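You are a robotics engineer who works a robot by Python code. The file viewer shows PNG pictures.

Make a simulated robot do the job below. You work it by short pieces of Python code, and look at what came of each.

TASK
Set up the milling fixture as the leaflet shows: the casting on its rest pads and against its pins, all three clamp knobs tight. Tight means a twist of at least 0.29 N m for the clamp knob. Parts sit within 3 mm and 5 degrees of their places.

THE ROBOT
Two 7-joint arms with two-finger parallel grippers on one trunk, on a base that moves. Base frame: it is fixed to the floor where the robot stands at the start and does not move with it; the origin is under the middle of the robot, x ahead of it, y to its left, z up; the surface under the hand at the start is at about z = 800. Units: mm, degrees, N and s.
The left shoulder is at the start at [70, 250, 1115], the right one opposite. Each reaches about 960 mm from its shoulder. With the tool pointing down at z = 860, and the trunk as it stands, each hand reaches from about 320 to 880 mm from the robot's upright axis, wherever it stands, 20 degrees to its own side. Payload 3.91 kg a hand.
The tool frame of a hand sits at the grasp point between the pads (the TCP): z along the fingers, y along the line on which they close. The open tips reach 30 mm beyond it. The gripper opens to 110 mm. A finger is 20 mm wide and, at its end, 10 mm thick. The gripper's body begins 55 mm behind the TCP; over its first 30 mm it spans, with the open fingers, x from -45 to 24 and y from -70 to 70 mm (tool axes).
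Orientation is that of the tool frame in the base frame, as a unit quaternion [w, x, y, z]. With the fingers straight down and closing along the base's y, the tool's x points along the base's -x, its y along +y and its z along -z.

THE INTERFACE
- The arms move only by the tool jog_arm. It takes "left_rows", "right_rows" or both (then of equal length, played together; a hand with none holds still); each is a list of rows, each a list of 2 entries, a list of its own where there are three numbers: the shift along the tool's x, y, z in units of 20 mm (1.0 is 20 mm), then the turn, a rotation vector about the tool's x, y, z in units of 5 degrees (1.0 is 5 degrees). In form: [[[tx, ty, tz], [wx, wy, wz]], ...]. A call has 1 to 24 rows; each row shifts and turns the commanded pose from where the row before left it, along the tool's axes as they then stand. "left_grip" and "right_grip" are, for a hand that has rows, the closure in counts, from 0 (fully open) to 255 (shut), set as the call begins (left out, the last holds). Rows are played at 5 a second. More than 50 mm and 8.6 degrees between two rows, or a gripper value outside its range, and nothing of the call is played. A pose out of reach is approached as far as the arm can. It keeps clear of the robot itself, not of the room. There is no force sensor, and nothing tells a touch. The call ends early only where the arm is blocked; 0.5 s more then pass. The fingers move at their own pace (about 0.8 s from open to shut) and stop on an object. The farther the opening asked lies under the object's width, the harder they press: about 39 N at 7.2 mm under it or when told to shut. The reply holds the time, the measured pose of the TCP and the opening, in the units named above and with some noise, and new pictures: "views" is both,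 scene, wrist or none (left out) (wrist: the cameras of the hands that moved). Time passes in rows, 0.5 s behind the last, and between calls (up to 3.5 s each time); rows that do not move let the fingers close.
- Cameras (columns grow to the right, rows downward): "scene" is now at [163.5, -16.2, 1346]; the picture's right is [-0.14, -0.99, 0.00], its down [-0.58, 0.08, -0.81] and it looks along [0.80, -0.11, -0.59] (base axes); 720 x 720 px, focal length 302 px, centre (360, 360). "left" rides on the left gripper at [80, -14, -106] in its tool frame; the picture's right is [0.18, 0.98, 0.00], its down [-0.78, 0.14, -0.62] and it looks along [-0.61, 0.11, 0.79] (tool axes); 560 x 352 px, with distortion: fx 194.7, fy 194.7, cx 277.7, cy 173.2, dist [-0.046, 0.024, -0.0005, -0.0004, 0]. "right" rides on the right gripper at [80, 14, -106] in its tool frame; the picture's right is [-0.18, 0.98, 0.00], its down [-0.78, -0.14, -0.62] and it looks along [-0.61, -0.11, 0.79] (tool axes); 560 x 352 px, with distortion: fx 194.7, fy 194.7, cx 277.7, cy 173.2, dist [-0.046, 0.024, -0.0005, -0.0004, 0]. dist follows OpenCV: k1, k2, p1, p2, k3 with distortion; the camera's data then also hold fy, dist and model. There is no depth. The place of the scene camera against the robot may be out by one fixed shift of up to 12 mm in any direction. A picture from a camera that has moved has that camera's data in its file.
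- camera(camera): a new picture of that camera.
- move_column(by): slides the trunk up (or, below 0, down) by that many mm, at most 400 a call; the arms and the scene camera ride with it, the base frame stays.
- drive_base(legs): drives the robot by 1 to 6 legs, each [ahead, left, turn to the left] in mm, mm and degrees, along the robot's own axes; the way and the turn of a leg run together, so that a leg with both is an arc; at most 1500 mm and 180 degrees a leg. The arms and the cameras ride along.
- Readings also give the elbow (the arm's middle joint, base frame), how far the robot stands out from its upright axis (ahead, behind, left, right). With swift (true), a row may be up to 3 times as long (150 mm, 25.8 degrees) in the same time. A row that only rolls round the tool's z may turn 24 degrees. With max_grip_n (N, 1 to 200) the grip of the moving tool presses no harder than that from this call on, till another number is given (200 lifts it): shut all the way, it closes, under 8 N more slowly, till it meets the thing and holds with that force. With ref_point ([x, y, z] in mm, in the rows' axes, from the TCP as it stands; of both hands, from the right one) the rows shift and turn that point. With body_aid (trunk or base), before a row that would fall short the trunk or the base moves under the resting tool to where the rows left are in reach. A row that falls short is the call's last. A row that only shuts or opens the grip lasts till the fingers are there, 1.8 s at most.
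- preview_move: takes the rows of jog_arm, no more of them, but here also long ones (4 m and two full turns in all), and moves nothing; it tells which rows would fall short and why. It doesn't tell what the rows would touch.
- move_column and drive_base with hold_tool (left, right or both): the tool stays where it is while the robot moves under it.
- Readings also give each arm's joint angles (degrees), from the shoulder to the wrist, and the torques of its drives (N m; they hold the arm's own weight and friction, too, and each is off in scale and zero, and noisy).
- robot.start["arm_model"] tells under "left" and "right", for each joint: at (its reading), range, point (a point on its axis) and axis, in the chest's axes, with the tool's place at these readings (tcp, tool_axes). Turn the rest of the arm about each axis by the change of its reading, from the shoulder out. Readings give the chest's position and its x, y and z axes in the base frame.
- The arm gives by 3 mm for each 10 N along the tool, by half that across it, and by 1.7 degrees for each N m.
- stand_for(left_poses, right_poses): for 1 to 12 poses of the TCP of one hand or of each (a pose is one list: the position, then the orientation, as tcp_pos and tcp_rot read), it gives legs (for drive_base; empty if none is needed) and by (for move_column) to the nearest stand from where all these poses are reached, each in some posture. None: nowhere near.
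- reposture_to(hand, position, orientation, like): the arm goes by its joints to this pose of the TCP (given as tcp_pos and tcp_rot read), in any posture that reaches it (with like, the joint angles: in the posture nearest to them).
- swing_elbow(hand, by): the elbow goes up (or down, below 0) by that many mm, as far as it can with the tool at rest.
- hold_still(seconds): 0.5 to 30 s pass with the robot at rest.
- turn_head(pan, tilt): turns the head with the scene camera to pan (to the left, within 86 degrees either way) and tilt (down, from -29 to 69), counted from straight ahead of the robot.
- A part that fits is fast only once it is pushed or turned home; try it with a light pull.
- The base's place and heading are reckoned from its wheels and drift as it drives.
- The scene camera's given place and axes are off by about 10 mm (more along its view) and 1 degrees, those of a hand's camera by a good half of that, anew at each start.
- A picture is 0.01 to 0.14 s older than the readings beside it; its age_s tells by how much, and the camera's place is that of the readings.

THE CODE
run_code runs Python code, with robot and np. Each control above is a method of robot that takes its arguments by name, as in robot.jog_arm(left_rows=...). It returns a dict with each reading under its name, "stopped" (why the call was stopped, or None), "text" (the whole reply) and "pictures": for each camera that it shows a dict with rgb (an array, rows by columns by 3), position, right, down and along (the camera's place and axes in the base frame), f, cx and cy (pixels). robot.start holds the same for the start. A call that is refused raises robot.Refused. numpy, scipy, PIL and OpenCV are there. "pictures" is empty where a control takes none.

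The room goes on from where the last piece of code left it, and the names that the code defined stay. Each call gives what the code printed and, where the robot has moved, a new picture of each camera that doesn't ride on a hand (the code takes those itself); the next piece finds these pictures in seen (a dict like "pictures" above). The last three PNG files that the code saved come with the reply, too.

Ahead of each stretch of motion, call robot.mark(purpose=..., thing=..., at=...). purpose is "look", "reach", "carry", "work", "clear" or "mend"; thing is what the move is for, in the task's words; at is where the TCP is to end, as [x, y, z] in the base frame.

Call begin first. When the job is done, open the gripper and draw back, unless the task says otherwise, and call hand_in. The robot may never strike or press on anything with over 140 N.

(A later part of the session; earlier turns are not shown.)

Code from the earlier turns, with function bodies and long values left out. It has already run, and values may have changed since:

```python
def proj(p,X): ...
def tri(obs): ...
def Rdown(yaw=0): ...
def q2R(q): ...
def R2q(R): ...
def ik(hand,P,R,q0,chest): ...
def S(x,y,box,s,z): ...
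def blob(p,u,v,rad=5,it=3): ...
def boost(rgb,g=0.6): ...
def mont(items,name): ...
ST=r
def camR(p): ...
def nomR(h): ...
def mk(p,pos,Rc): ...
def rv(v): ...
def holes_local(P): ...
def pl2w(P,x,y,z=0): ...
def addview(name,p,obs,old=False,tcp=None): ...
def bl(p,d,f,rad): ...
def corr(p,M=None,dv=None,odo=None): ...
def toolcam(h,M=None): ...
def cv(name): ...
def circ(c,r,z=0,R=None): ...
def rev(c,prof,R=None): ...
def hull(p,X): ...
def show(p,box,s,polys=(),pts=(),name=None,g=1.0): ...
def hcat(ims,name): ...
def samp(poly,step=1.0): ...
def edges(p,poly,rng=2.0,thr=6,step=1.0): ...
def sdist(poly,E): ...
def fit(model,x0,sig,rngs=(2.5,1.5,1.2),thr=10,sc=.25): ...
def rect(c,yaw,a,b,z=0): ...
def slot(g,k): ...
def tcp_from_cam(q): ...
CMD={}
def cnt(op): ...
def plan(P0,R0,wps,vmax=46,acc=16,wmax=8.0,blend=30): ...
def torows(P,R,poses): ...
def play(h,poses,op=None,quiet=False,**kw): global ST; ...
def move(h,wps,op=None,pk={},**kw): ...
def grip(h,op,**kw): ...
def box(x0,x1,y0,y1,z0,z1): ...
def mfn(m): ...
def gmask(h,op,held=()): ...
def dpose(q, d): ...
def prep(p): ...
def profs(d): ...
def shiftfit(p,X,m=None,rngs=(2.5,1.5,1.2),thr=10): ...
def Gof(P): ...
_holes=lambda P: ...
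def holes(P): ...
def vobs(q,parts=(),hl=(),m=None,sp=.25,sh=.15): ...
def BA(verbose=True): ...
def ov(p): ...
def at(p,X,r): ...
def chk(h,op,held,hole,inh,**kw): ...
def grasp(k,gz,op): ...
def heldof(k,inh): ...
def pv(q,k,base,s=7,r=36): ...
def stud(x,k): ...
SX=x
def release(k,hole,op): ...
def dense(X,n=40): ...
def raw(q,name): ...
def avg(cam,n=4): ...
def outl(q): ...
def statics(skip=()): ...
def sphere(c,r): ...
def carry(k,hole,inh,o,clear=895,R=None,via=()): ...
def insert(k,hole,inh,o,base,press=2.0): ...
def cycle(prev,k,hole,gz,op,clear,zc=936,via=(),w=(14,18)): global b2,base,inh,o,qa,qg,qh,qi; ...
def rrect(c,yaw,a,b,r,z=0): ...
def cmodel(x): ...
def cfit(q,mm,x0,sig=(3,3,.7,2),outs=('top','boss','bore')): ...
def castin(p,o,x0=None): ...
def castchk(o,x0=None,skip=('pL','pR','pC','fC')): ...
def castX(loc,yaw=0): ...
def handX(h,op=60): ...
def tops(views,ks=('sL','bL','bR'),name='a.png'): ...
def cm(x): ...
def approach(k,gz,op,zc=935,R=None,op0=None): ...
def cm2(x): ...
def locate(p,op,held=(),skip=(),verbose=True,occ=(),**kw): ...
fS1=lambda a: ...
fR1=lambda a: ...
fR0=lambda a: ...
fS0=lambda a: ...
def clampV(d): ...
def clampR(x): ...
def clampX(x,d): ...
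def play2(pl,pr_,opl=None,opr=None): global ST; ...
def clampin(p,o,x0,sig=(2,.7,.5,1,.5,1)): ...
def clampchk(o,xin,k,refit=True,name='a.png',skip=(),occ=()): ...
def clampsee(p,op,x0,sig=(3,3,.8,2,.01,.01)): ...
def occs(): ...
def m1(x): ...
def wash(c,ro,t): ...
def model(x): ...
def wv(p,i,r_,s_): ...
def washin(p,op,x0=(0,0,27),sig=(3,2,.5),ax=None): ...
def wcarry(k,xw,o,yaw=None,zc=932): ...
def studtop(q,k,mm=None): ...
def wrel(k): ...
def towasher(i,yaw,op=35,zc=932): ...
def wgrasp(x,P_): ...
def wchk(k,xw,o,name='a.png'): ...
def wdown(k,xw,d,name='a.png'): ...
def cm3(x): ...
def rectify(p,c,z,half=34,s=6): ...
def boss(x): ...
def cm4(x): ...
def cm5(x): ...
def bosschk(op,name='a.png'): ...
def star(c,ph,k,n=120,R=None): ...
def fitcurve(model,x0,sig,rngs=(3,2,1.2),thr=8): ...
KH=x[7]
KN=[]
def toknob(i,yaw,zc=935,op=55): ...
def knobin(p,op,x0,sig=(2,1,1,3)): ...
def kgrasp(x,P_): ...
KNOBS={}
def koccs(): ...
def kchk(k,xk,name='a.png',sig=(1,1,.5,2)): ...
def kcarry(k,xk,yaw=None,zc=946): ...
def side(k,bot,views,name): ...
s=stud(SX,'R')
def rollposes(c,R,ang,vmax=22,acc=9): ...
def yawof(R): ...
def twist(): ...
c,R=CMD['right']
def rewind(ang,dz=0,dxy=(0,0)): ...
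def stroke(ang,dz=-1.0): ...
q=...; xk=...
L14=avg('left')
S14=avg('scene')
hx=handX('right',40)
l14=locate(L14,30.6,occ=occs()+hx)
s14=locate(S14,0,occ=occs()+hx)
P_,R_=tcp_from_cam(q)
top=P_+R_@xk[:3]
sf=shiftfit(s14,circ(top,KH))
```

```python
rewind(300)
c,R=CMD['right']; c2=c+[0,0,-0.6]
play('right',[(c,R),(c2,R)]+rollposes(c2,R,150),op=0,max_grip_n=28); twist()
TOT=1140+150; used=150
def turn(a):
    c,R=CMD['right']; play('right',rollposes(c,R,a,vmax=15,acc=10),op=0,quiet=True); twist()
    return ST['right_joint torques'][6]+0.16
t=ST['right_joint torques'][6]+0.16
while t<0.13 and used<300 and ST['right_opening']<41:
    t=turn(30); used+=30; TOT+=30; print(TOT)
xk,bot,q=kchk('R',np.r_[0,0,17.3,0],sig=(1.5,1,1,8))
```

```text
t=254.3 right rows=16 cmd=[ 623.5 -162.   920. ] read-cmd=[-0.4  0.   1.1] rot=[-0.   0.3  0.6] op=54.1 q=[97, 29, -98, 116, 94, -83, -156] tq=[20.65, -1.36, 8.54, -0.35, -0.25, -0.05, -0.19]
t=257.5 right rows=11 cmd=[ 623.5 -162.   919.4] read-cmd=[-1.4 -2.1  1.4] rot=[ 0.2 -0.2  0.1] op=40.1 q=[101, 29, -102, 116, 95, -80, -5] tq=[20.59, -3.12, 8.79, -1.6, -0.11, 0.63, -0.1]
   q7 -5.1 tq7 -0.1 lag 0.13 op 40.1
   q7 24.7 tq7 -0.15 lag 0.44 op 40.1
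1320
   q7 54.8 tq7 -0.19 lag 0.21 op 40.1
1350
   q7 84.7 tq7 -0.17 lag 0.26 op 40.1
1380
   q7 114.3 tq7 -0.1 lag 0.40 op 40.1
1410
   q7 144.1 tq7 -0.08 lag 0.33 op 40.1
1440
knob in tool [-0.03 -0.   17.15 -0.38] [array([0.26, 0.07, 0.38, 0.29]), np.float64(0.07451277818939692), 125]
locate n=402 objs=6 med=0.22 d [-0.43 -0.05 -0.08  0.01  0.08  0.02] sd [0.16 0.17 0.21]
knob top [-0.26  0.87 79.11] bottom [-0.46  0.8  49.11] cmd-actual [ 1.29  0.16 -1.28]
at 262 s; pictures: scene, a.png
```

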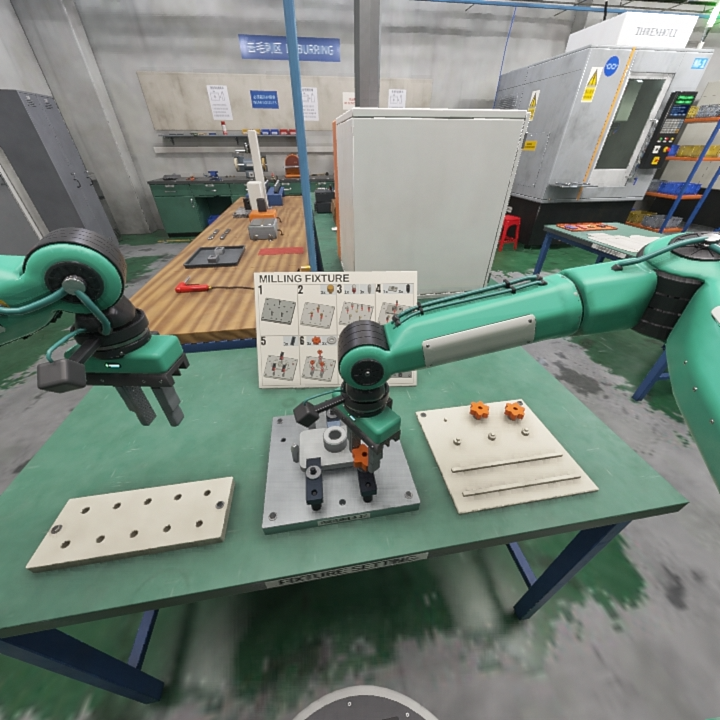

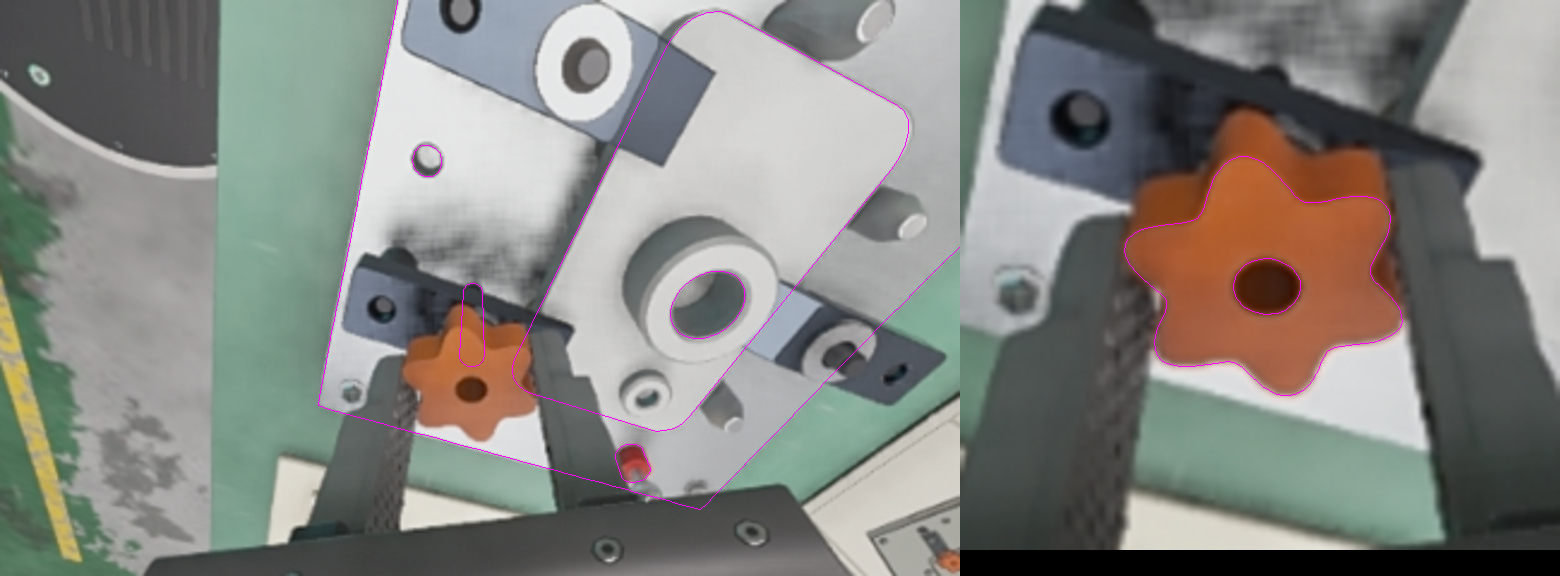

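```python
rewind(300,dz=-0.6)
c,R=CMD['right']; c2=c+[0,0,-0.4]
play('right',[(c,R),(c2,R)]+rollposes(c2,R,30,vmax=15,acc=10),op=0); twist()
TOT+=30; used=30
t=ST['right_joint torques'][6]+0.16
while t<0.15 and used<300 and ST['right_opening']<41:
    t=turn(30); used+=30; TOT+=30; print(TOT)
xk,bot,q=kchk('R',np.r_[0,0,17.3,0],sig=(1.5,1,1,8))
```

```text
t=266.1 right rows=16 cmd=[ 623.5 -162.   918.8] read-cmd=[-1.2  0.1  2.6] rot=[-0.1  0.1  0.6] op=54.8 q=[97, 29, -98, 116, 93, -83, -156] tq=[20.56, -1.9, 8.11, -1.02, -0.11, -0.26, -0.15]
t=268.2 right rows=5 cmd=[ 623.5 -162.   918.4] read-cmd=[-0.3 -1.6  1.8] rot=[-0.1  0.3  0.9] op=39.7 q=[98, 29, -99, 116, 94, -83, -126] tq=[19.25, -2.66, 7.94, -0.92, 0.13, 0.17, 0.26]
   q7 -125.9 tq7 0.26 lag 0.94 op 39.7
knob in tool [ 0.47  0.16 17.09 -0.15] [array([0.26, 0.08, 0.39, 0.32]), np.float64(0.07664767705976787), 115]
locate n=250 objs=5 med=0.25 d [-0.45 -0.13  0.71  0.11 -0.05  0.01] sd [0.13 0.15 0.18]
knob top [ 1.11  0.43 79.96] bottom [ 1.    0.48 49.96] cmd-actual [ 0.43  0.81 -3.07]
at 268 s; pictures: scene, a.png
```

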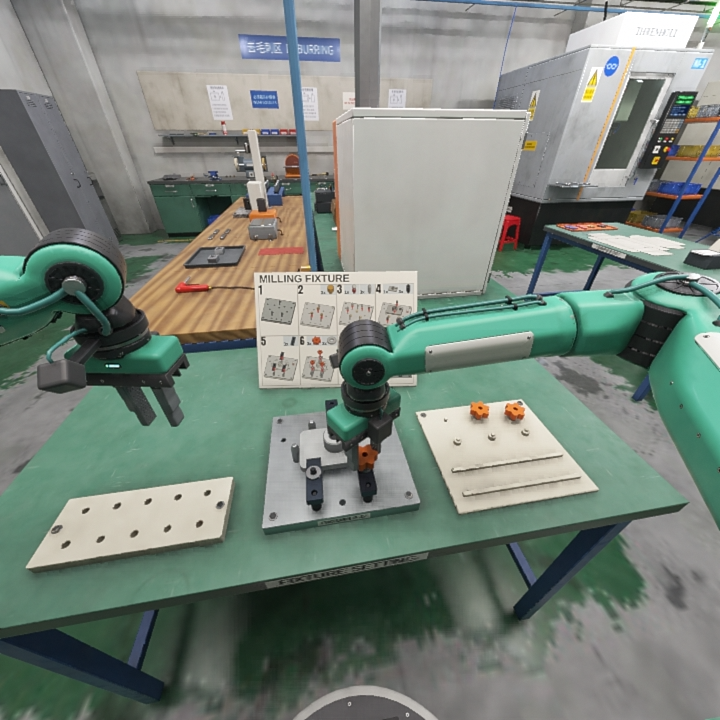

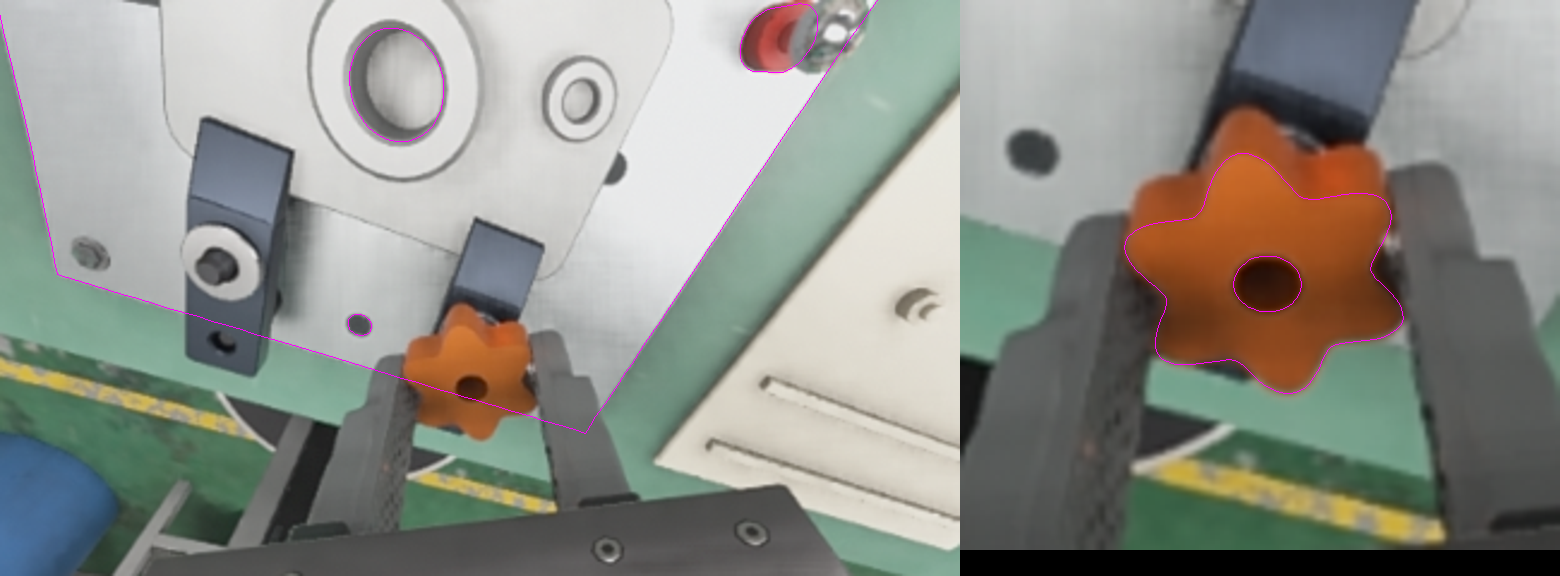

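```python
t=turn(12); TOT+=12
xk,bot,q=kchk('R',xk,sig=(1.5,1,1,8))
print(t,TOT)
```

```text
q7 -114.1 tq7 0.58 lag 1.28 op 39.7
knob in tool [ 0.48  0.22 16.81  0.69] [array([0.28, 0.08, 0.41, 0.34]), np.float64(0.08881994978448134), 113]
locate n=260 objs=5 med=0.19 d [-0.45 -1.26  1.11  0.2  -0.04  0.08] sd [0.14 0.13 0.19]
knob top [ 1.3   0.12 80.32] bottom [ 1.28  0.16 50.32] cmd-actual [ 0.34  0.96 -3.16]
0.74 1482
at 269 s; pictures: scene, a.png
```

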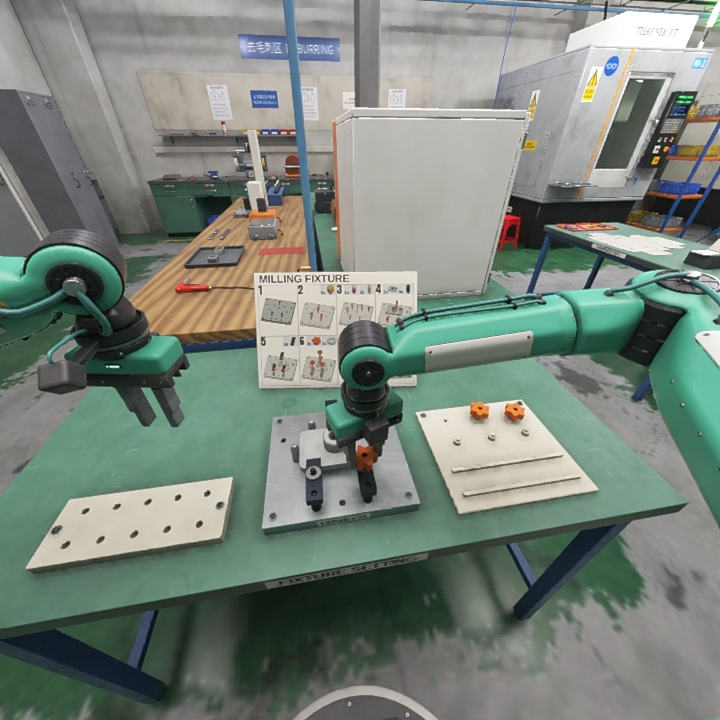

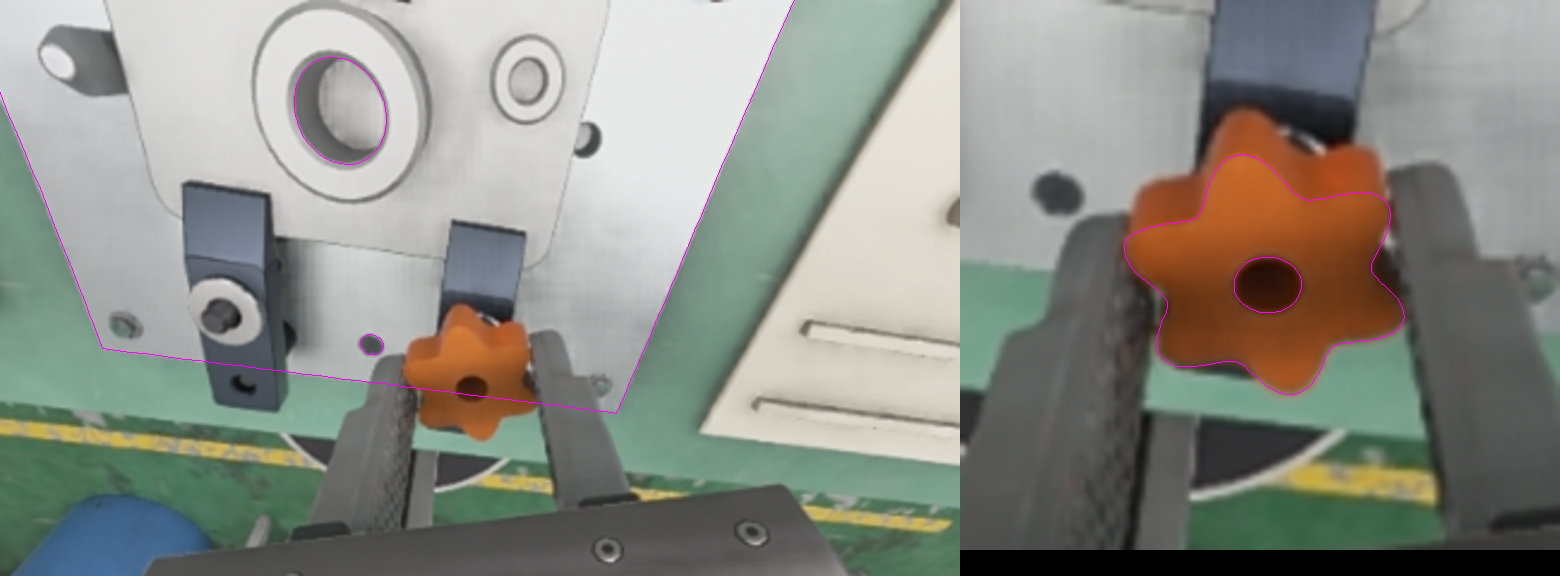

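```python
def krel(k):
    robot.mark(purpose='clear',thing='clamp knob',at=(stud(SX,k)+[0,0,125]).round(1).tolist())
    a0=yawof(tcp_from_cam(q)[1])+xk[3]
    grip('right',55)
    x2,b2,q2=kchk(k,xk,name='b.png',sig=(1.5,1.5,1.5,5)); a1=yawof(tcp_from_cam(q2)[1])+x2[3]
    print('knob angle held %.2f, free %.2f'%(a0,a1)); KNOBS[k]=78.3; KANG[k]=a1
KANG={}
krel('R')
x,P_,qk=toknob(1,151.25,zc=948)
assert np.linalg.norm(x[:2]-KN[1][:2])<4
xk,o=kgrasp(x,P_)
def kcarry(k,xk,yaw,zc=946):
    s=stud(SX,k); c,R0_=CMD['right']; R=Rdown(yaw)
    robot.mark(purpose='carry',thing='clamp knob',at=(s+[0,0,102]).round(1).tolist())
    t=s+[0,0,93.5]-R@xk[:3]+[1.0,0.3,-1.8]
    move('right',[(c+[0,0,14],R0_,12),([c[0],c[1],zc],R0_),([t[0],t[1],zc],R),(t,R,15)],op=0,pk=dict(blend=25,vmax=42))
    return kchk(k,xk)
xk,bot,q=kcarry('L',xk,245,zc=962)
```

```text
t=269.5 right rows=1 cmd=[ 623.5 -162.   918.4] read-cmd=[-0.9  0.4  1. ] rot=[-0.3  0.2  0.2] op=55.3 q=[98, 29, -99, 116, 94, -82, -113] tq=[19.95, -1.39, 8.46, -1.6, -0.17, -0.19, -0.15]
knob in tool [ 1.77  0.89 16.16  1.45] [array([0.21, 0.06, 0.32, 0.24]), np.float64(0.09825582463959137), 158]
locate n=258 objs=6 med=0.17 d [-0.33 -0.08  0.7   0.16 -0.04  0.04] sd [0.14 0.13 0.2 ]
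knob top [ 1.15 -0.08 80.16] bottom [ 1.14 -0.04 50.16] cmd-actual [ 1.93  0.95 -2.34]
knob angle held -159.01, free -159.12
t=272.9 right rows=12 cmd=[ 762.2 -455.3  876. ] read-cmd=[ 1.9  1.6 -0.4] rot=[ 0.1 -0.   0.6] op=55.3 q=[94, 55, -103, 94, 91, -80, -113] tq=[19.59, -2.25, 8.68, -0.91, -0.21, -0.22, -0.14]
knob [ 761.36 -454.07  837.69   31.44] [array([0.18, 0.14, 0.35, 0.26]), np.float64(0.08004848378048578), 155] tcp [ 762.12 -453.21  875.83] cmd-actual [ 0.12 -2.06  0.17] yaw 151.8968775957609
t=273.8 right rows=3 cmd=[ 761.5 -456.1  853.9] read-cmd=[-0.4  0.3  1. ] rot=[ 0.1 -0.   0.6] op=55.3 q=[94, 55, -105, 94, 92, -78, -113] tq=[19.7, -1.99, 8.71, -0.99, -0.32, -0.15, -0.19]
t=275.1 right rows=1 cmd=[ 761.5 -456.1  853.9] read-cmd=[-0.3  0.4  1.1] rot=[0.1 0.1 0.1] op=40.0 q=[94, 55, -105, 94, 92, -78, -113] tq=[19.9, -1.65, 8.88, -1.24, -0.16, -0.22, -0.24]
knob in tool [-0.07  0.17 17.71  0.46] [array([0.3 , 0.08, 0.42, 0.34]), np.float64(0.08056898252718996), 111]
t=280.2 right rows=19 cmd=[621.3 -72.9 933.8] read-cmd=[-1.1  0.   2.5] rot=[0.2 0.1 0.3] op=40.0 q=[97, 16, -96, 108, 95, -84, -154] tq=[21.21, -0.85, 8.92, -1.19, -0.25, -0.22, -0.18]
knob in tool [-0.23  0.23 17.78  0.42] [array([0.22, 0.08, 0.32, 0.32]), np.float64(0.07763826783575412), 117]
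locate n=418 objs=6 med=0.22 d [-0.26  0.42  1.78  0.17 -0.07 -0.15] sd [0.2  0.18 0.21]
knob top [-0.06  0.41 94.07] bottom [-0.14  0.59 64.07] cmd-actual [ 0.99 -0.17 -2.44]
at 280 s; pictures: scene, c.png, b.png, a.png
```

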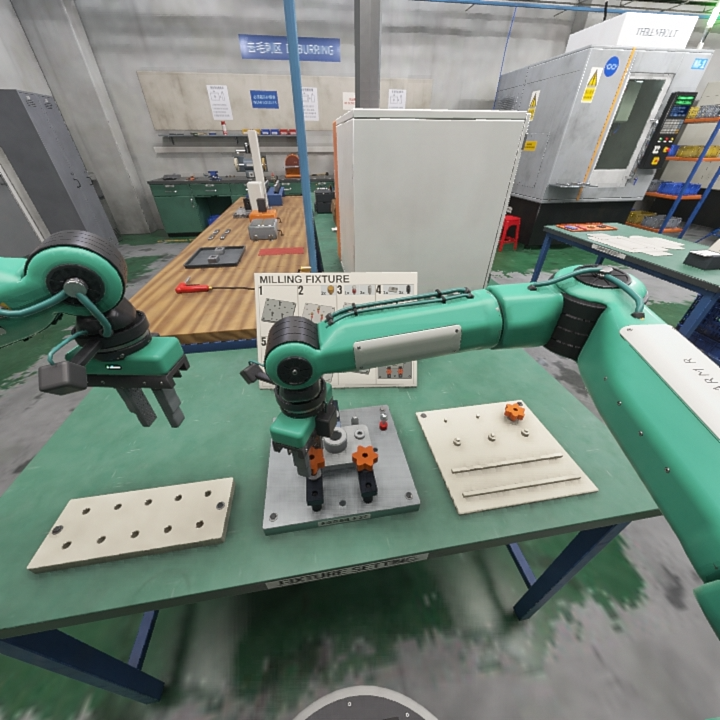

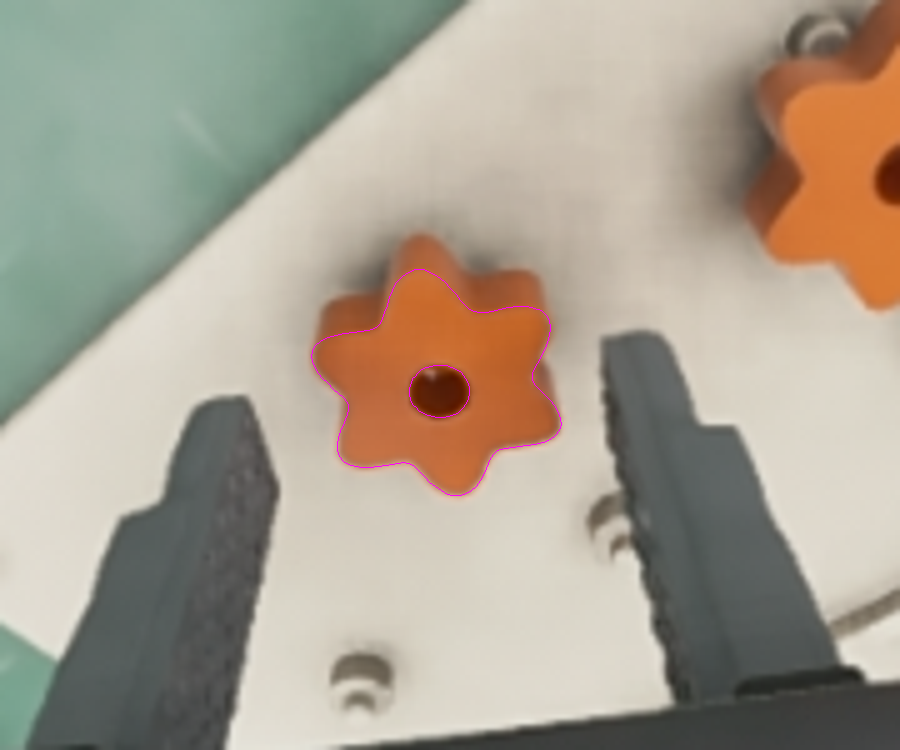

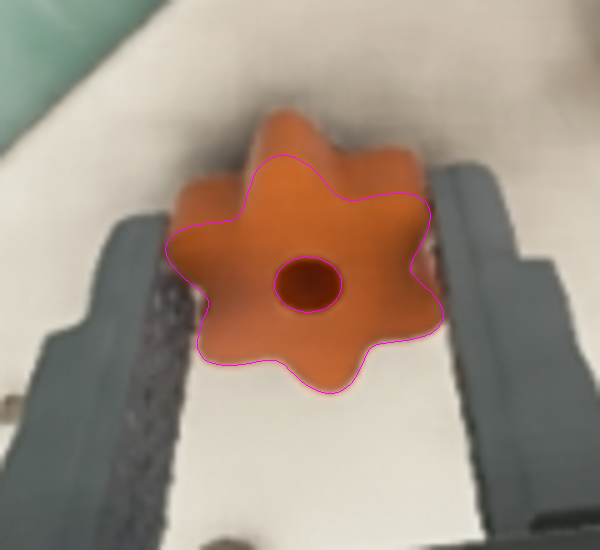

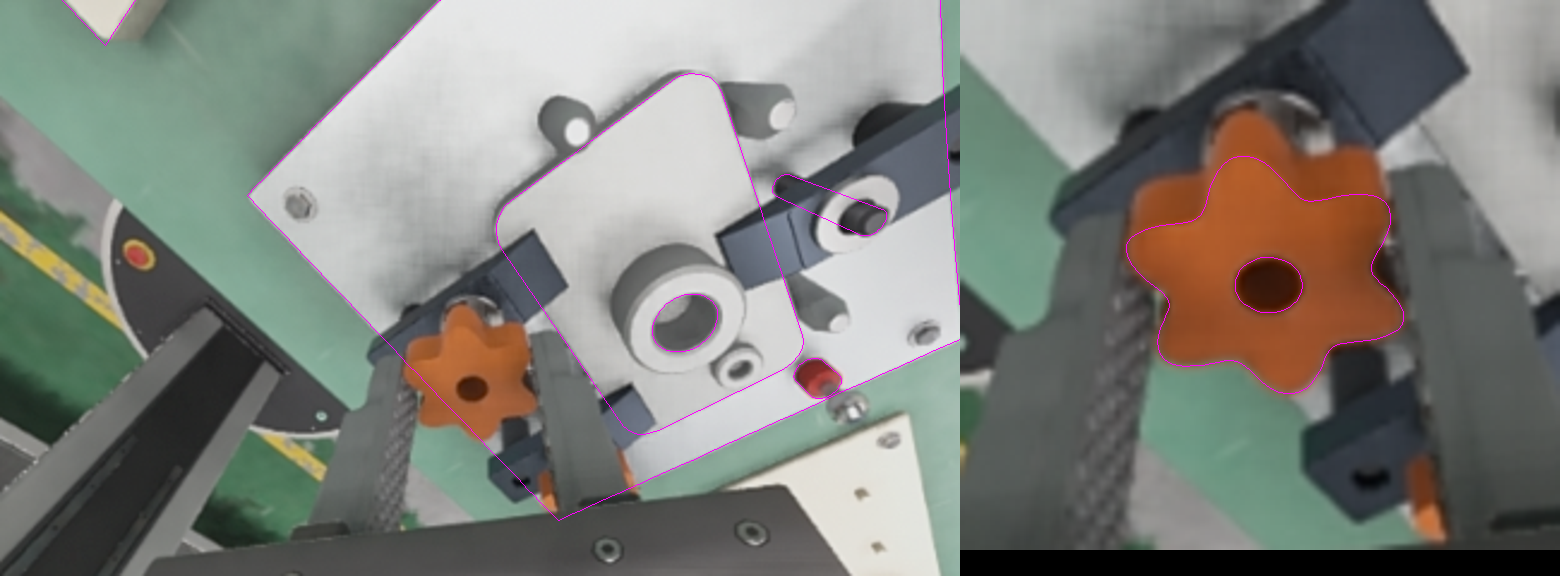

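```python
def kstart(k,xk,bot):
    c,R=CMD['right']; b=bot-0.8*R[:,0]; s=stud(SX,k)
    move('right',[(c+[-b[0],-b[1],-2],R,6),(c+[-b[0],-b[1],53.0-bot[2]],R,4)],op=0,pk=dict(blend=1))
    xk,b1,q=kchk(k,xk,name=None)
    assert 54.3<b1[2]<57.0,b1
    robot.mark(purpose='work',thing='clamp knob',at=(s+[0,0,96]).round(1).tolist())
    c,R=CMD['right']; play('right',rollposes(c,R,300),op=0); twist()
    xk,b2,q=kchk(k,xk,name=None)
    c,R=CMD['right']; play('right',[(c+[0,0,2],R),(c+[0,0,4],R)],op=0)
    xk,b3,q=kchk(k,xk)
    assert abs(b3[2]-b2[2])<0.5,'not caught'
    return xk,b3,q
xk,bot,q=kstart('L',xk,bot); TOT=300
```

```text
t=280.9 right rows=3 cmd=[621.8 -72.8 922.7] read-cmd=[-0.5  2.   5.5] rot=[0.3 0.  0.3] op=40.0 q=[96, 16, -96, 108, 94, -84, -154] tq=[18.48, -1.03, 5.53, -0.45, 0.3, -1.11, -0.2]
knob in tool [-0.07  0.12 17.86  0.32] [array([0.23, 0.07, 0.33, 0.32]), np.float64(0.0726399081898739), 117]
locate n=430 objs=6 med=0.20 d [-0.39 -0.13  1.19  0.12 -0.05 -0.13] sd [0.18 0.17 0.2 ]
knob top [ 0.12  0.91 85.62] bottom [ 0.07  1.11 55.62] cmd-actual [ 1.29 -0.33 -5.13]
t=284.5 right rows=16 cmd=[621.8 -72.8 922.7] read-cmd=[-1.5  1.1  3.9] rot=[-0.2  0.2  0.5] op=40.0 q=[108, 14, -109, 108, 103, -71, 144] tq=[19.44, -0.3, 6.31, -2.97, -0.61, -0.21, -0.07]
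   q7 144.0 tq7 -0.07 lag 0.49 op 40.0
knob in tool [-0.08  0.12 17.75  0.27] [array([0.22, 0.07, 0.32, 0.29]), np.float64(0.08153764005917516), 122]
locate n=295 objs=5 med=0.16 d [-0.66  0.6  -0.2   0.06  0.05  0.01] sd [0.23 0.21 0.25]
knob top [-0.53  1.15 84.16] bottom [-0.63  1.14 54.16] cmd-actual [ 1.96 -0.59 -3.57]
t=285.0 right rows=2 cmd=[621.8 -72.8 926.7] read-cmd=[-1.5  1.1 -0.1] rot=[-0.1  0.1  0.5] op=40.0 q=[108, 14, -109, 108, 103, -71, 144] tq=[24.03, 1.55, 9.48, -3.09, -0.68, -0.93, -0.12]
knob in tool [-0.04  0.13 17.71  0.23] [array([0.21, 0.07, 0.32, 0.29]), np.float64(0.07776869987098631), 121]
locate n=290 objs=4 med=0.13 d [-0.65  0.58 -0.16  0.05  0.08 -0.02] sd [0.23 0.21 0.24]
knob top [-0.51  1.12 84.29] bottom [-0.63  1.12 54.29] cmd-actual [ 1.92 -0.51  0.34]
at 285 s; pictures: scene, a.png
```

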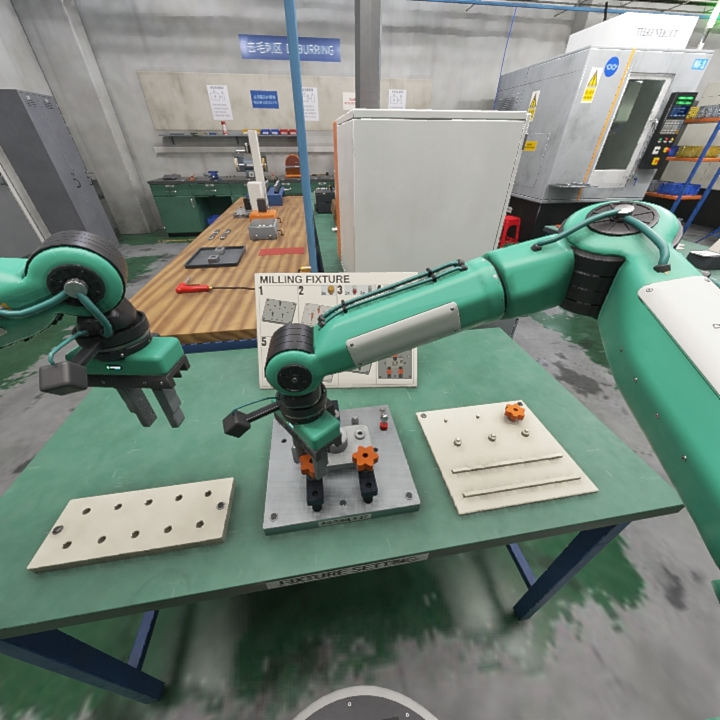

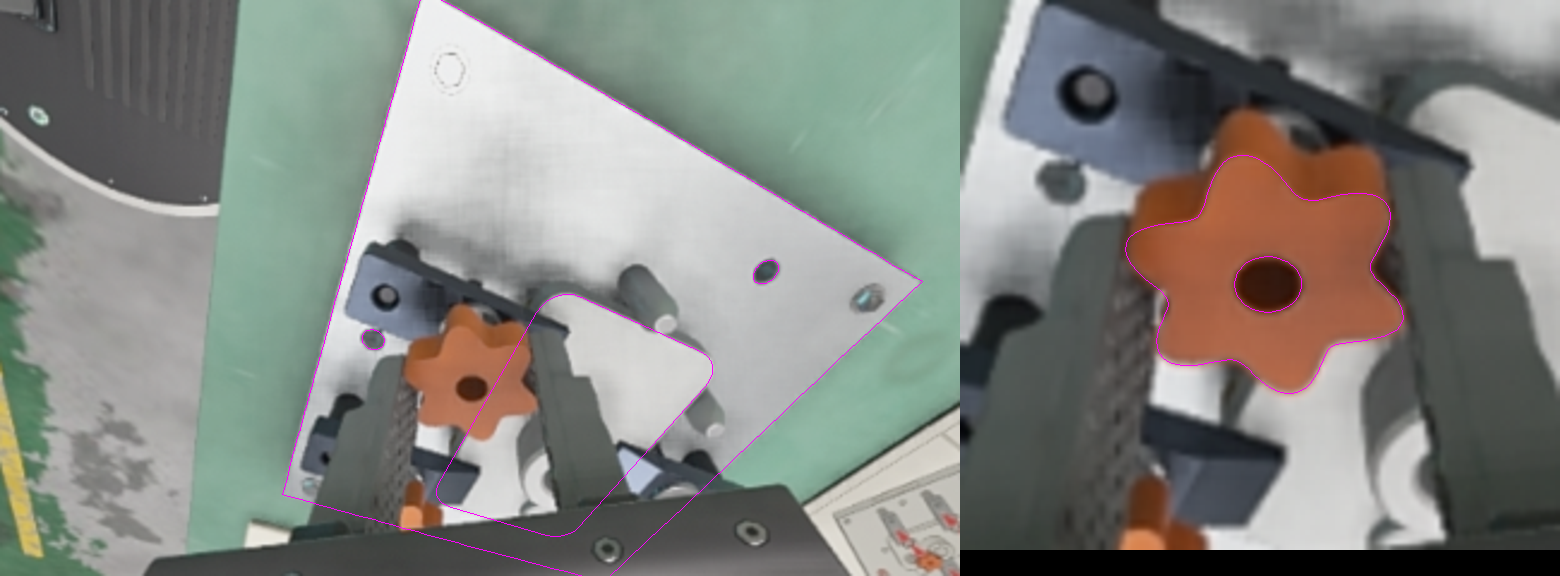

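```python
def rundown(k,dxy):
    global TOT,xk,bot,q
    for i in range(3):
        rewind(300,dz=-3.6 if i==0 else 0,dxy=dxy if i==0 else (0,0))
        stroke(300,dz=-1.25); TOT+=300
        xk,bot,q=kchk(k,np.r_[0,0,17.3,0],sig=(1.5,1,1,3),name=None)
        assert ST['right_joint torques'][6]<0.05 and abs(xk[3])<3
    rewind(300); stroke(215,dz=-1.0); TOT+=215; used=215
    t=ST['right_joint torques'][6]+0.16
    while t<0.55 and used<=300 and ST['right_opening']<41:
        a=25 if t<0.15 else float(np.clip((0.68-t)/0.022,6,22))
        a=min(a,312-used); t=turn(a); used+=a; TOT+=a; print(TOT,round(t,2))
    xk,bot,q=kchk(k,np.r_[0,0,17.3,0],sig=(1.5,1,1,8))
rundown('L',(-0.3,0))
```

```text
t=289.1 right rows=16 cmd=[621.5 -72.8 923.1] read-cmd=[-1.9  0.1  2.1] rot=[-0.2 -0.1  0.3] op=55.1 q=[96, 16, -97, 108, 94, -84, -154] tq=[20.87, -1.86, 8.12, -1.0, -0.38, -0.13, -0.07]
t=293.5 right rows=18 cmd=[621.5 -72.8 921.9] read-cmd=[-0.9 -0.7  3.2] rot=[-0.2 -0.2  0.1] op=40.4 q=[108, 14, -109, 108, 102, -72, 145] tq=[20.55, -2.26, 8.44, -1.0, 0.69, 0.09, -0.16]
   q7 144.9 tq7 -0.16 lag 0.13 op 40.4
knob in tool [ 1.24  0.09 16.65  0.1 ] [array([0.25, 0.07, 0.37, 0.28]), np.float64(0.07747536382523477), 127]
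locate n=290 objs=6 med=0.16 d [-0.56  0.07  0.41  0.06  0.04  0.06] sd [0.22 0.2  0.25]
knob top [-0.44  1.01 82.7 ] bottom [-0.37  0.98 52.7 ] cmd-actual [ 0.89  0.6  -1.87]
t=297.5 right rows=16 cmd=[621.5 -72.8 921.9] read-cmd=[-0.8 -0.1  3.9] rot=[-0.1  0.1  0.3] op=54.5 q=[96, 16, -96, 108, 94, -84, -154] tq=[21.33, -1.51, 8.81, -1.5, -0.11, -0.31, -0.29]
t=301.9 right rows=18 cmd=[621.5 -72.8 920.6] read-cmd=[-1.1  0.8  1.9] rot=[-0.2 -0.   0.5] op=39.8 q=[107, 14, -108, 108, 102, -72, 145] tq=[21.25, -0.74, 9.69, -2.4, 0.23, -0.04, -0.25]
   q7 144.6 tq7 -0.25 lag 0.49 op 39.8
knob in tool [ 0.83  0.04 16.47 -0.03] [array([0.25, 0.08, 0.38, 0.29]), np.float64(0.07108443131651082), 123]
locate n=294 objs=5 med=0.15 d [-0.97  0.4  -0.33  0.06  0.09 -0.02] sd [0.22 0.2  0.24]
knob top [-0.41  0.86 81.19] bottom [-0.39  0.76 51.19] cmd-actual [ 1.02  0.35 -1.42]
t=305.9 right rows=16 cmd=[621.5 -72.8 920.6] read-cmd=[-0.9  0.4  2.6] rot=[0.1 0.2 0.8] op=54.9 q=[96, 16, -96, 108, 94, -84, -154] tq=[21.6, -0.99, 9.14, -1.38, -0.14, -0.28, -0.18]
t=310.3 right rows=18 cmd=[621.5 -72.8 919.4] read-cmd=[ 0.2 -0.9  2.9] rot=[ 0.2 -0.2  0.3] op=40.2 q=[107, 14, -108, 108, 101, -72, 145] tq=[21.12, -0.96, 8.39, -1.72, 0.17, -0.03, -0.14]
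   q7 144.8 tq7 -0.14 lag 0.33 op 40.2
knob in tool [ 1.06  0.14 16.49 -0.18] [array([0.25, 0.07, 0.37, 0.29]), np.float64(0.08476016945188757), 125]
locate n=304 objs=6 med=0.13 d [-0.47 -0.3   0.34  0.07  0.03 -0.07] sd [0.21 0.2  0.24]
knob top [-0.43  1.07 80.38] bottom [-0.38  1.13 50.38] cmd-actual [ 1.01  0.48 -1.89]
t=314.3 right rows=16 cmd=[621.5 -72.8 919.4] read-cmd=[-2.3  0.3  0. ] rot=[-0.2  0.1  0.8] op=55.0 q=[95, 16, -96, 108, 93, -84, -154] tq=[21.43, -1.56, 8.48, -1.1, -0.16, -0.22, -0.2]
t=317.9 right rows=14 cmd=[621.5 -72.8 918.4] read-cmd=[-0.6 -0.9  2.1] rot=[-0.1 -0.1  0.7] op=40.6 q=[102, 15, -103, 108, 98, -77, 60] tq=[20.69, -0.97, 9.11, -1.56, -0.01, 0.31, -0.16]
   q7 60.3 tq7 -0.16 lag 0.74 op 40.6
   q7 85.2 tq7 -0.07 lag 0.84 op 40.6
1440 0.09
   q7 109.6 tq7 0.21 lag 1.00 op 40.6
1465 0.37
   q7 122.9 tq7 0.39 lag 1.32 op 40.6
1479.090909090909 0.55
knob in tool [ 0.93  0.08 16.42  0.11] [array([0.25, 0.08, 0.37, 0.29]), np.float64(0.09666389987061197), 126]
locate n=302 objs=7 med=0.17 d [-1.22 -0.23  1.55  0.1   0.05 -0.11] sd [0.19 0.18 0.18]
knob top [-0.6   0.73 78.9 ] bottom [-0.7   0.66 48.9 ] cmd-actual [ 0.87  0.38 -1.33]
at 322 s; pictures: scene, a.png
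```

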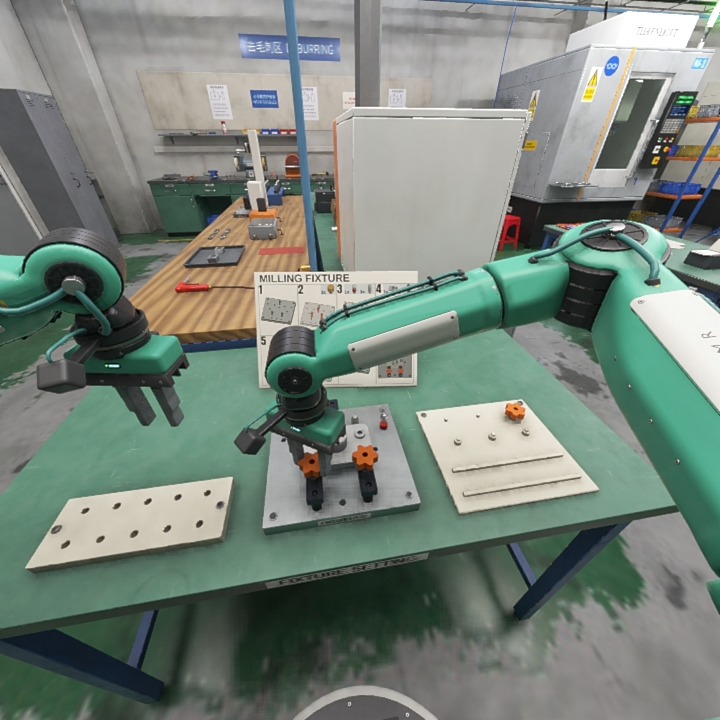

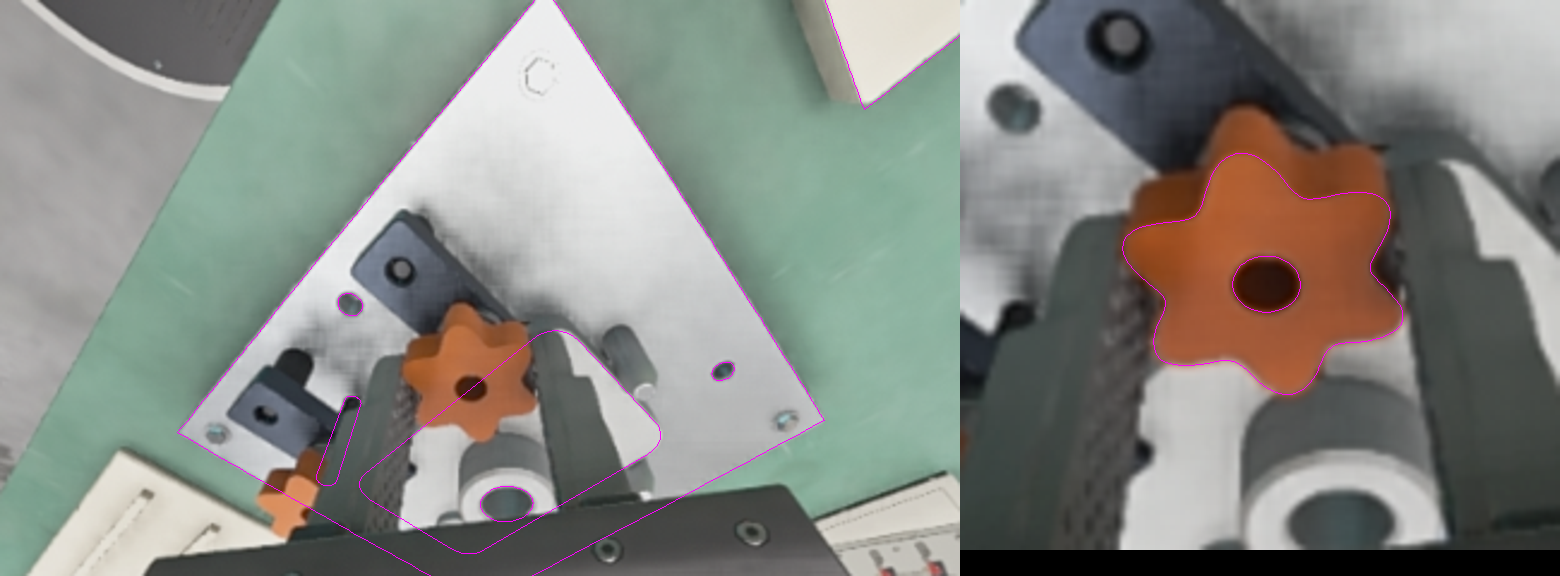

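```python
krel('L')
x,P_,qk=toknob(2,85.8,zc=950)
assert np.linalg.norm(x[:2]-KN[2][:2])<4
xk,o=kgrasp(x,P_)
xk,bot,q=kcarry('F',xk,222,zc=948)
```

```text
t=323.0 right rows=1 cmd=[621.5 -72.8 918.4] read-cmd=[-1.1  0.9  1.7] rot=[-0.2  0.2  0.4] op=54.5 q=[105, 14, -106, 108, 101, -74, 124] tq=[20.95, -1.18, 8.55, -2.63, -0.22, -0.09, -0.15]
knob in tool [ 1.17  0.21 16.9   1.06] [array([0.21, 0.06, 0.31, 0.23]), np.float64(0.09020963813205927), 162]
locate n=268 objs=6 med=0.08 d [-0.78  0.56  0.57  0.14 -0.03 -0.08] sd [0.19 0.21 0.18]
knob top [-0.88  1.1  79.71] bottom [-1.05  1.01 49.71] cmd-actual [ 0.97  0.24 -2.61]
knob angle held -32.69, free -32.79
t=328.0 right rows=20 cmd=[ 748.5 -534.6  876. ] read-cmd=[ 4.  -0.1  3.1] rot=[-0.2  0.2  0.8] op=54.5 q=[99, 62, -108, 92, 94, -79, -57] tq=[18.67, -4.3, 9.2, -1.63, -0.23, -0.27, -0.15]
knob [ 746.44 -535.35  838.1    26.11] [array([0.07, 0.21, 0.36, 0.26]), np.float64(0.07917071185907353), 160] tcp [ 751.1  -533.74  878.94] cmd-actual [-2.6  -0.81 -2.94] yaw 86.59813503051903
t=329.2 right rows=4 cmd=[ 743.8 -536.2  851.2] read-cmd=[3.1 1.5 2.7] rot=[-0.2  0.2  0.8] op=54.5 q=[96, 62, -109, 93, 92, -77, -57] tq=[18.8, -2.72, 9.09, -0.35, -0.31, -0.22, -0.21]
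t=330.4 right rows=1 cmd=[ 743.8 -536.2  851.2] read-cmd=[2.8 1.3 2.6] rot=[-0.2  0.   0.8] op=40.2 q=[96, 62, -109, 93, 92, -77, -57] tq=[17.89, -3.94, 8.55, -0.97, -0.18, -0.23, -0.16]
knob in tool [ 1.03  0.2  15.81 -0.35] [array([0.28, 0.07, 0.4 , 0.3 ]), np.float64(0.07121736868288919), 113]
t=336.3 right rows=24 cmd=[ 755.2 -115.5  931.9] read-cmd=[-0.8  1.8  2.4] rot=[-0.1  0.2  0.5] op=40.2 q=[98, 18, -98, 88, 98, -84, -153] tq=[24.2, -0.79, 8.94, -2.16, -0.1, -0.23, -0.22]
knob in tool [ 1.05  0.19 15.73 -0.18] [array([0.22, 0.07, 0.32, 0.31]), np.float64(0.07559621951639789), 114]
locate n=440 objs=7 med=0.11 d [-0.21 -0.88  1.53  0.2   0.09 -0.08] sd [0.19 0.2  0.23]
knob top [ 0.21  1.01 95.5 ] bottom [ 0.12  1.09 65.51] cmd-actual [ 0.75 -0.64 -3.73]
at 336 s; pictures: scene, c.png, b.png, a.png
```

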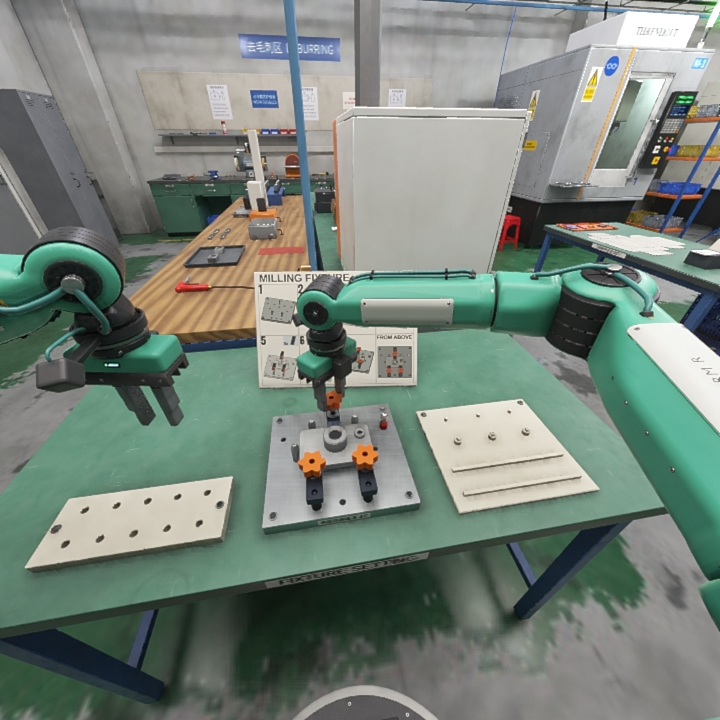

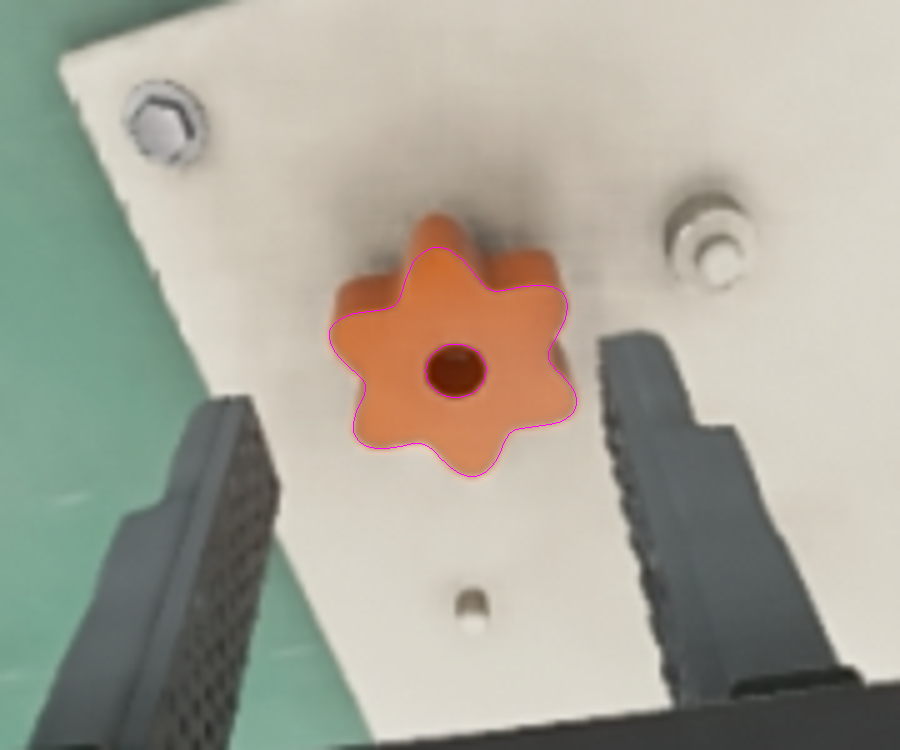

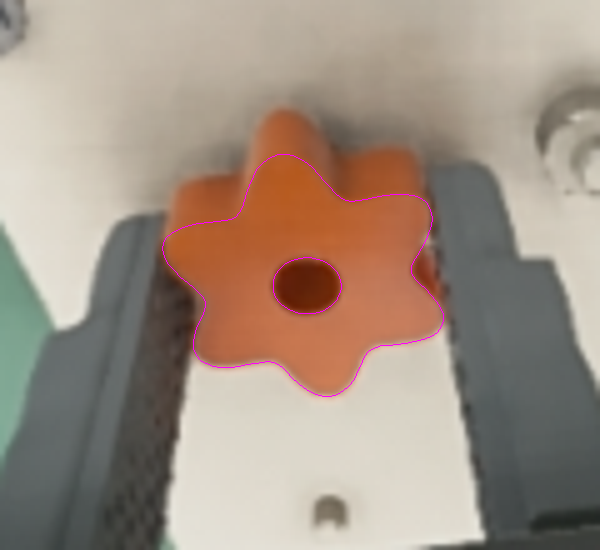

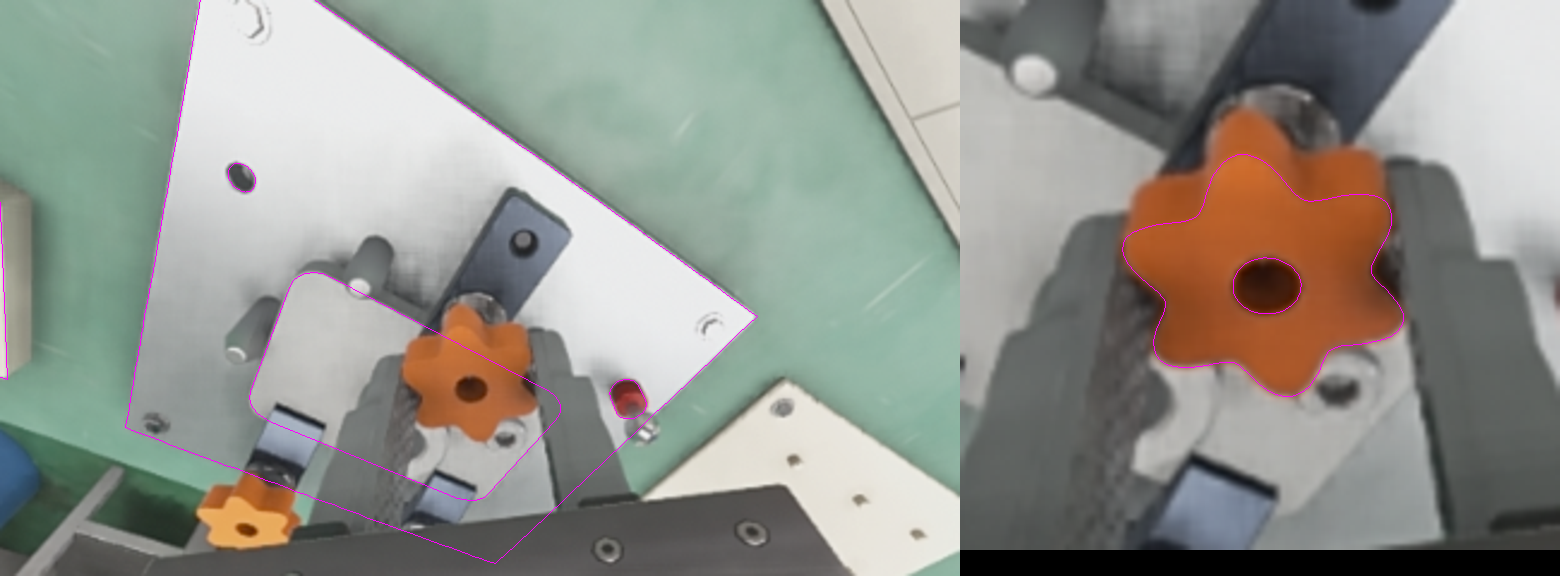

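```python
xk,bot,q=kstart('F',xk,bot); TOT=300
```

```text
t=337.4 right rows=4 cmd=[ 755.6 -116.   919.4] read-cmd=[0.1 1.1 6.4] rot=[-0.2 -0.3  0.5] op=40.2 q=[97, 18, -99, 88, 96, -84, -153] tq=[19.33, -3.76, 6.74, -0.1, 0.7, 0.2, -0.21]
knob in tool [ 1.33  0.22 15.95 -0.5 ] [array([0.22, 0.07, 0.32, 0.31]), np.float64(0.07437267293718094), 116]
locate n=436 objs=7 med=0.17 d [ 0.29  0.17  1.45  0.24  0.07 -0.08] sd [0.17 0.19 0.22]
knob top [ 1.5   0.42 86.16] bottom [ 1.61  0.42 56.16] cmd-actual [ 0.25 -0.48 -7.1 ]
t=341.1 right rows=16 cmd=[ 755.6 -116.   919.4] read-cmd=[-0.2  0.6  5.3] rot=[0.2 0.  0.8] op=40.2 q=[109, 14, -116, 88, 110, -70, 143] tq=[21.19, -1.79, 6.69, -1.81, 0.72, -0.56, -0.13]
   q7 143.4 tq7 -0.13 lag 0.75 op 40.2
knob in tool [ 1.26  0.16 16.09 -0.52] [array([0.21, 0.07, 0.31, 0.28]), np.float64(0.07422381786614721), 125]
locate n=366 objs=7 med=0.28 d [-0.62 -0.41  1.38  0.06  0.01  0.  ] sd [0.17 0.19 0.23]
knob top [ 0.13  1.17 85.05] bottom [ 0.21  1.3  55.05] cmd-actual [ 0.35 -0.64 -6.13]
t=341.7 right rows=2 cmd=[ 755.6 -116.   923.4] read-cmd=[-0.2  0.7  1.3] rot=[ 0.3 -0.1  0.8] op=40.2 q=[109, 14, -116, 88, 110, -70, 144] tq=[25.36, -1.09, 9.17, -2.39, 0.42, -0.62, -0.17]
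knob in tool [ 1.23  0.14 16.15 -0.53] [array([0.21, 0.07, 0.31, 0.28]), np.float64(0.06838412338217764), 125]
locate n=353 objs=7 med=0.27 d [-0.69  0.37  1.51  0.09  0.02 -0.04] sd [0.17 0.18 0.23]
knob top [ 0.14  1.2  84.99] bottom [ 0.21  1.32 54.99] cmd-actual [ 0.33 -0.71 -2.13]
at 342 s; pictures: scene, a.png
```

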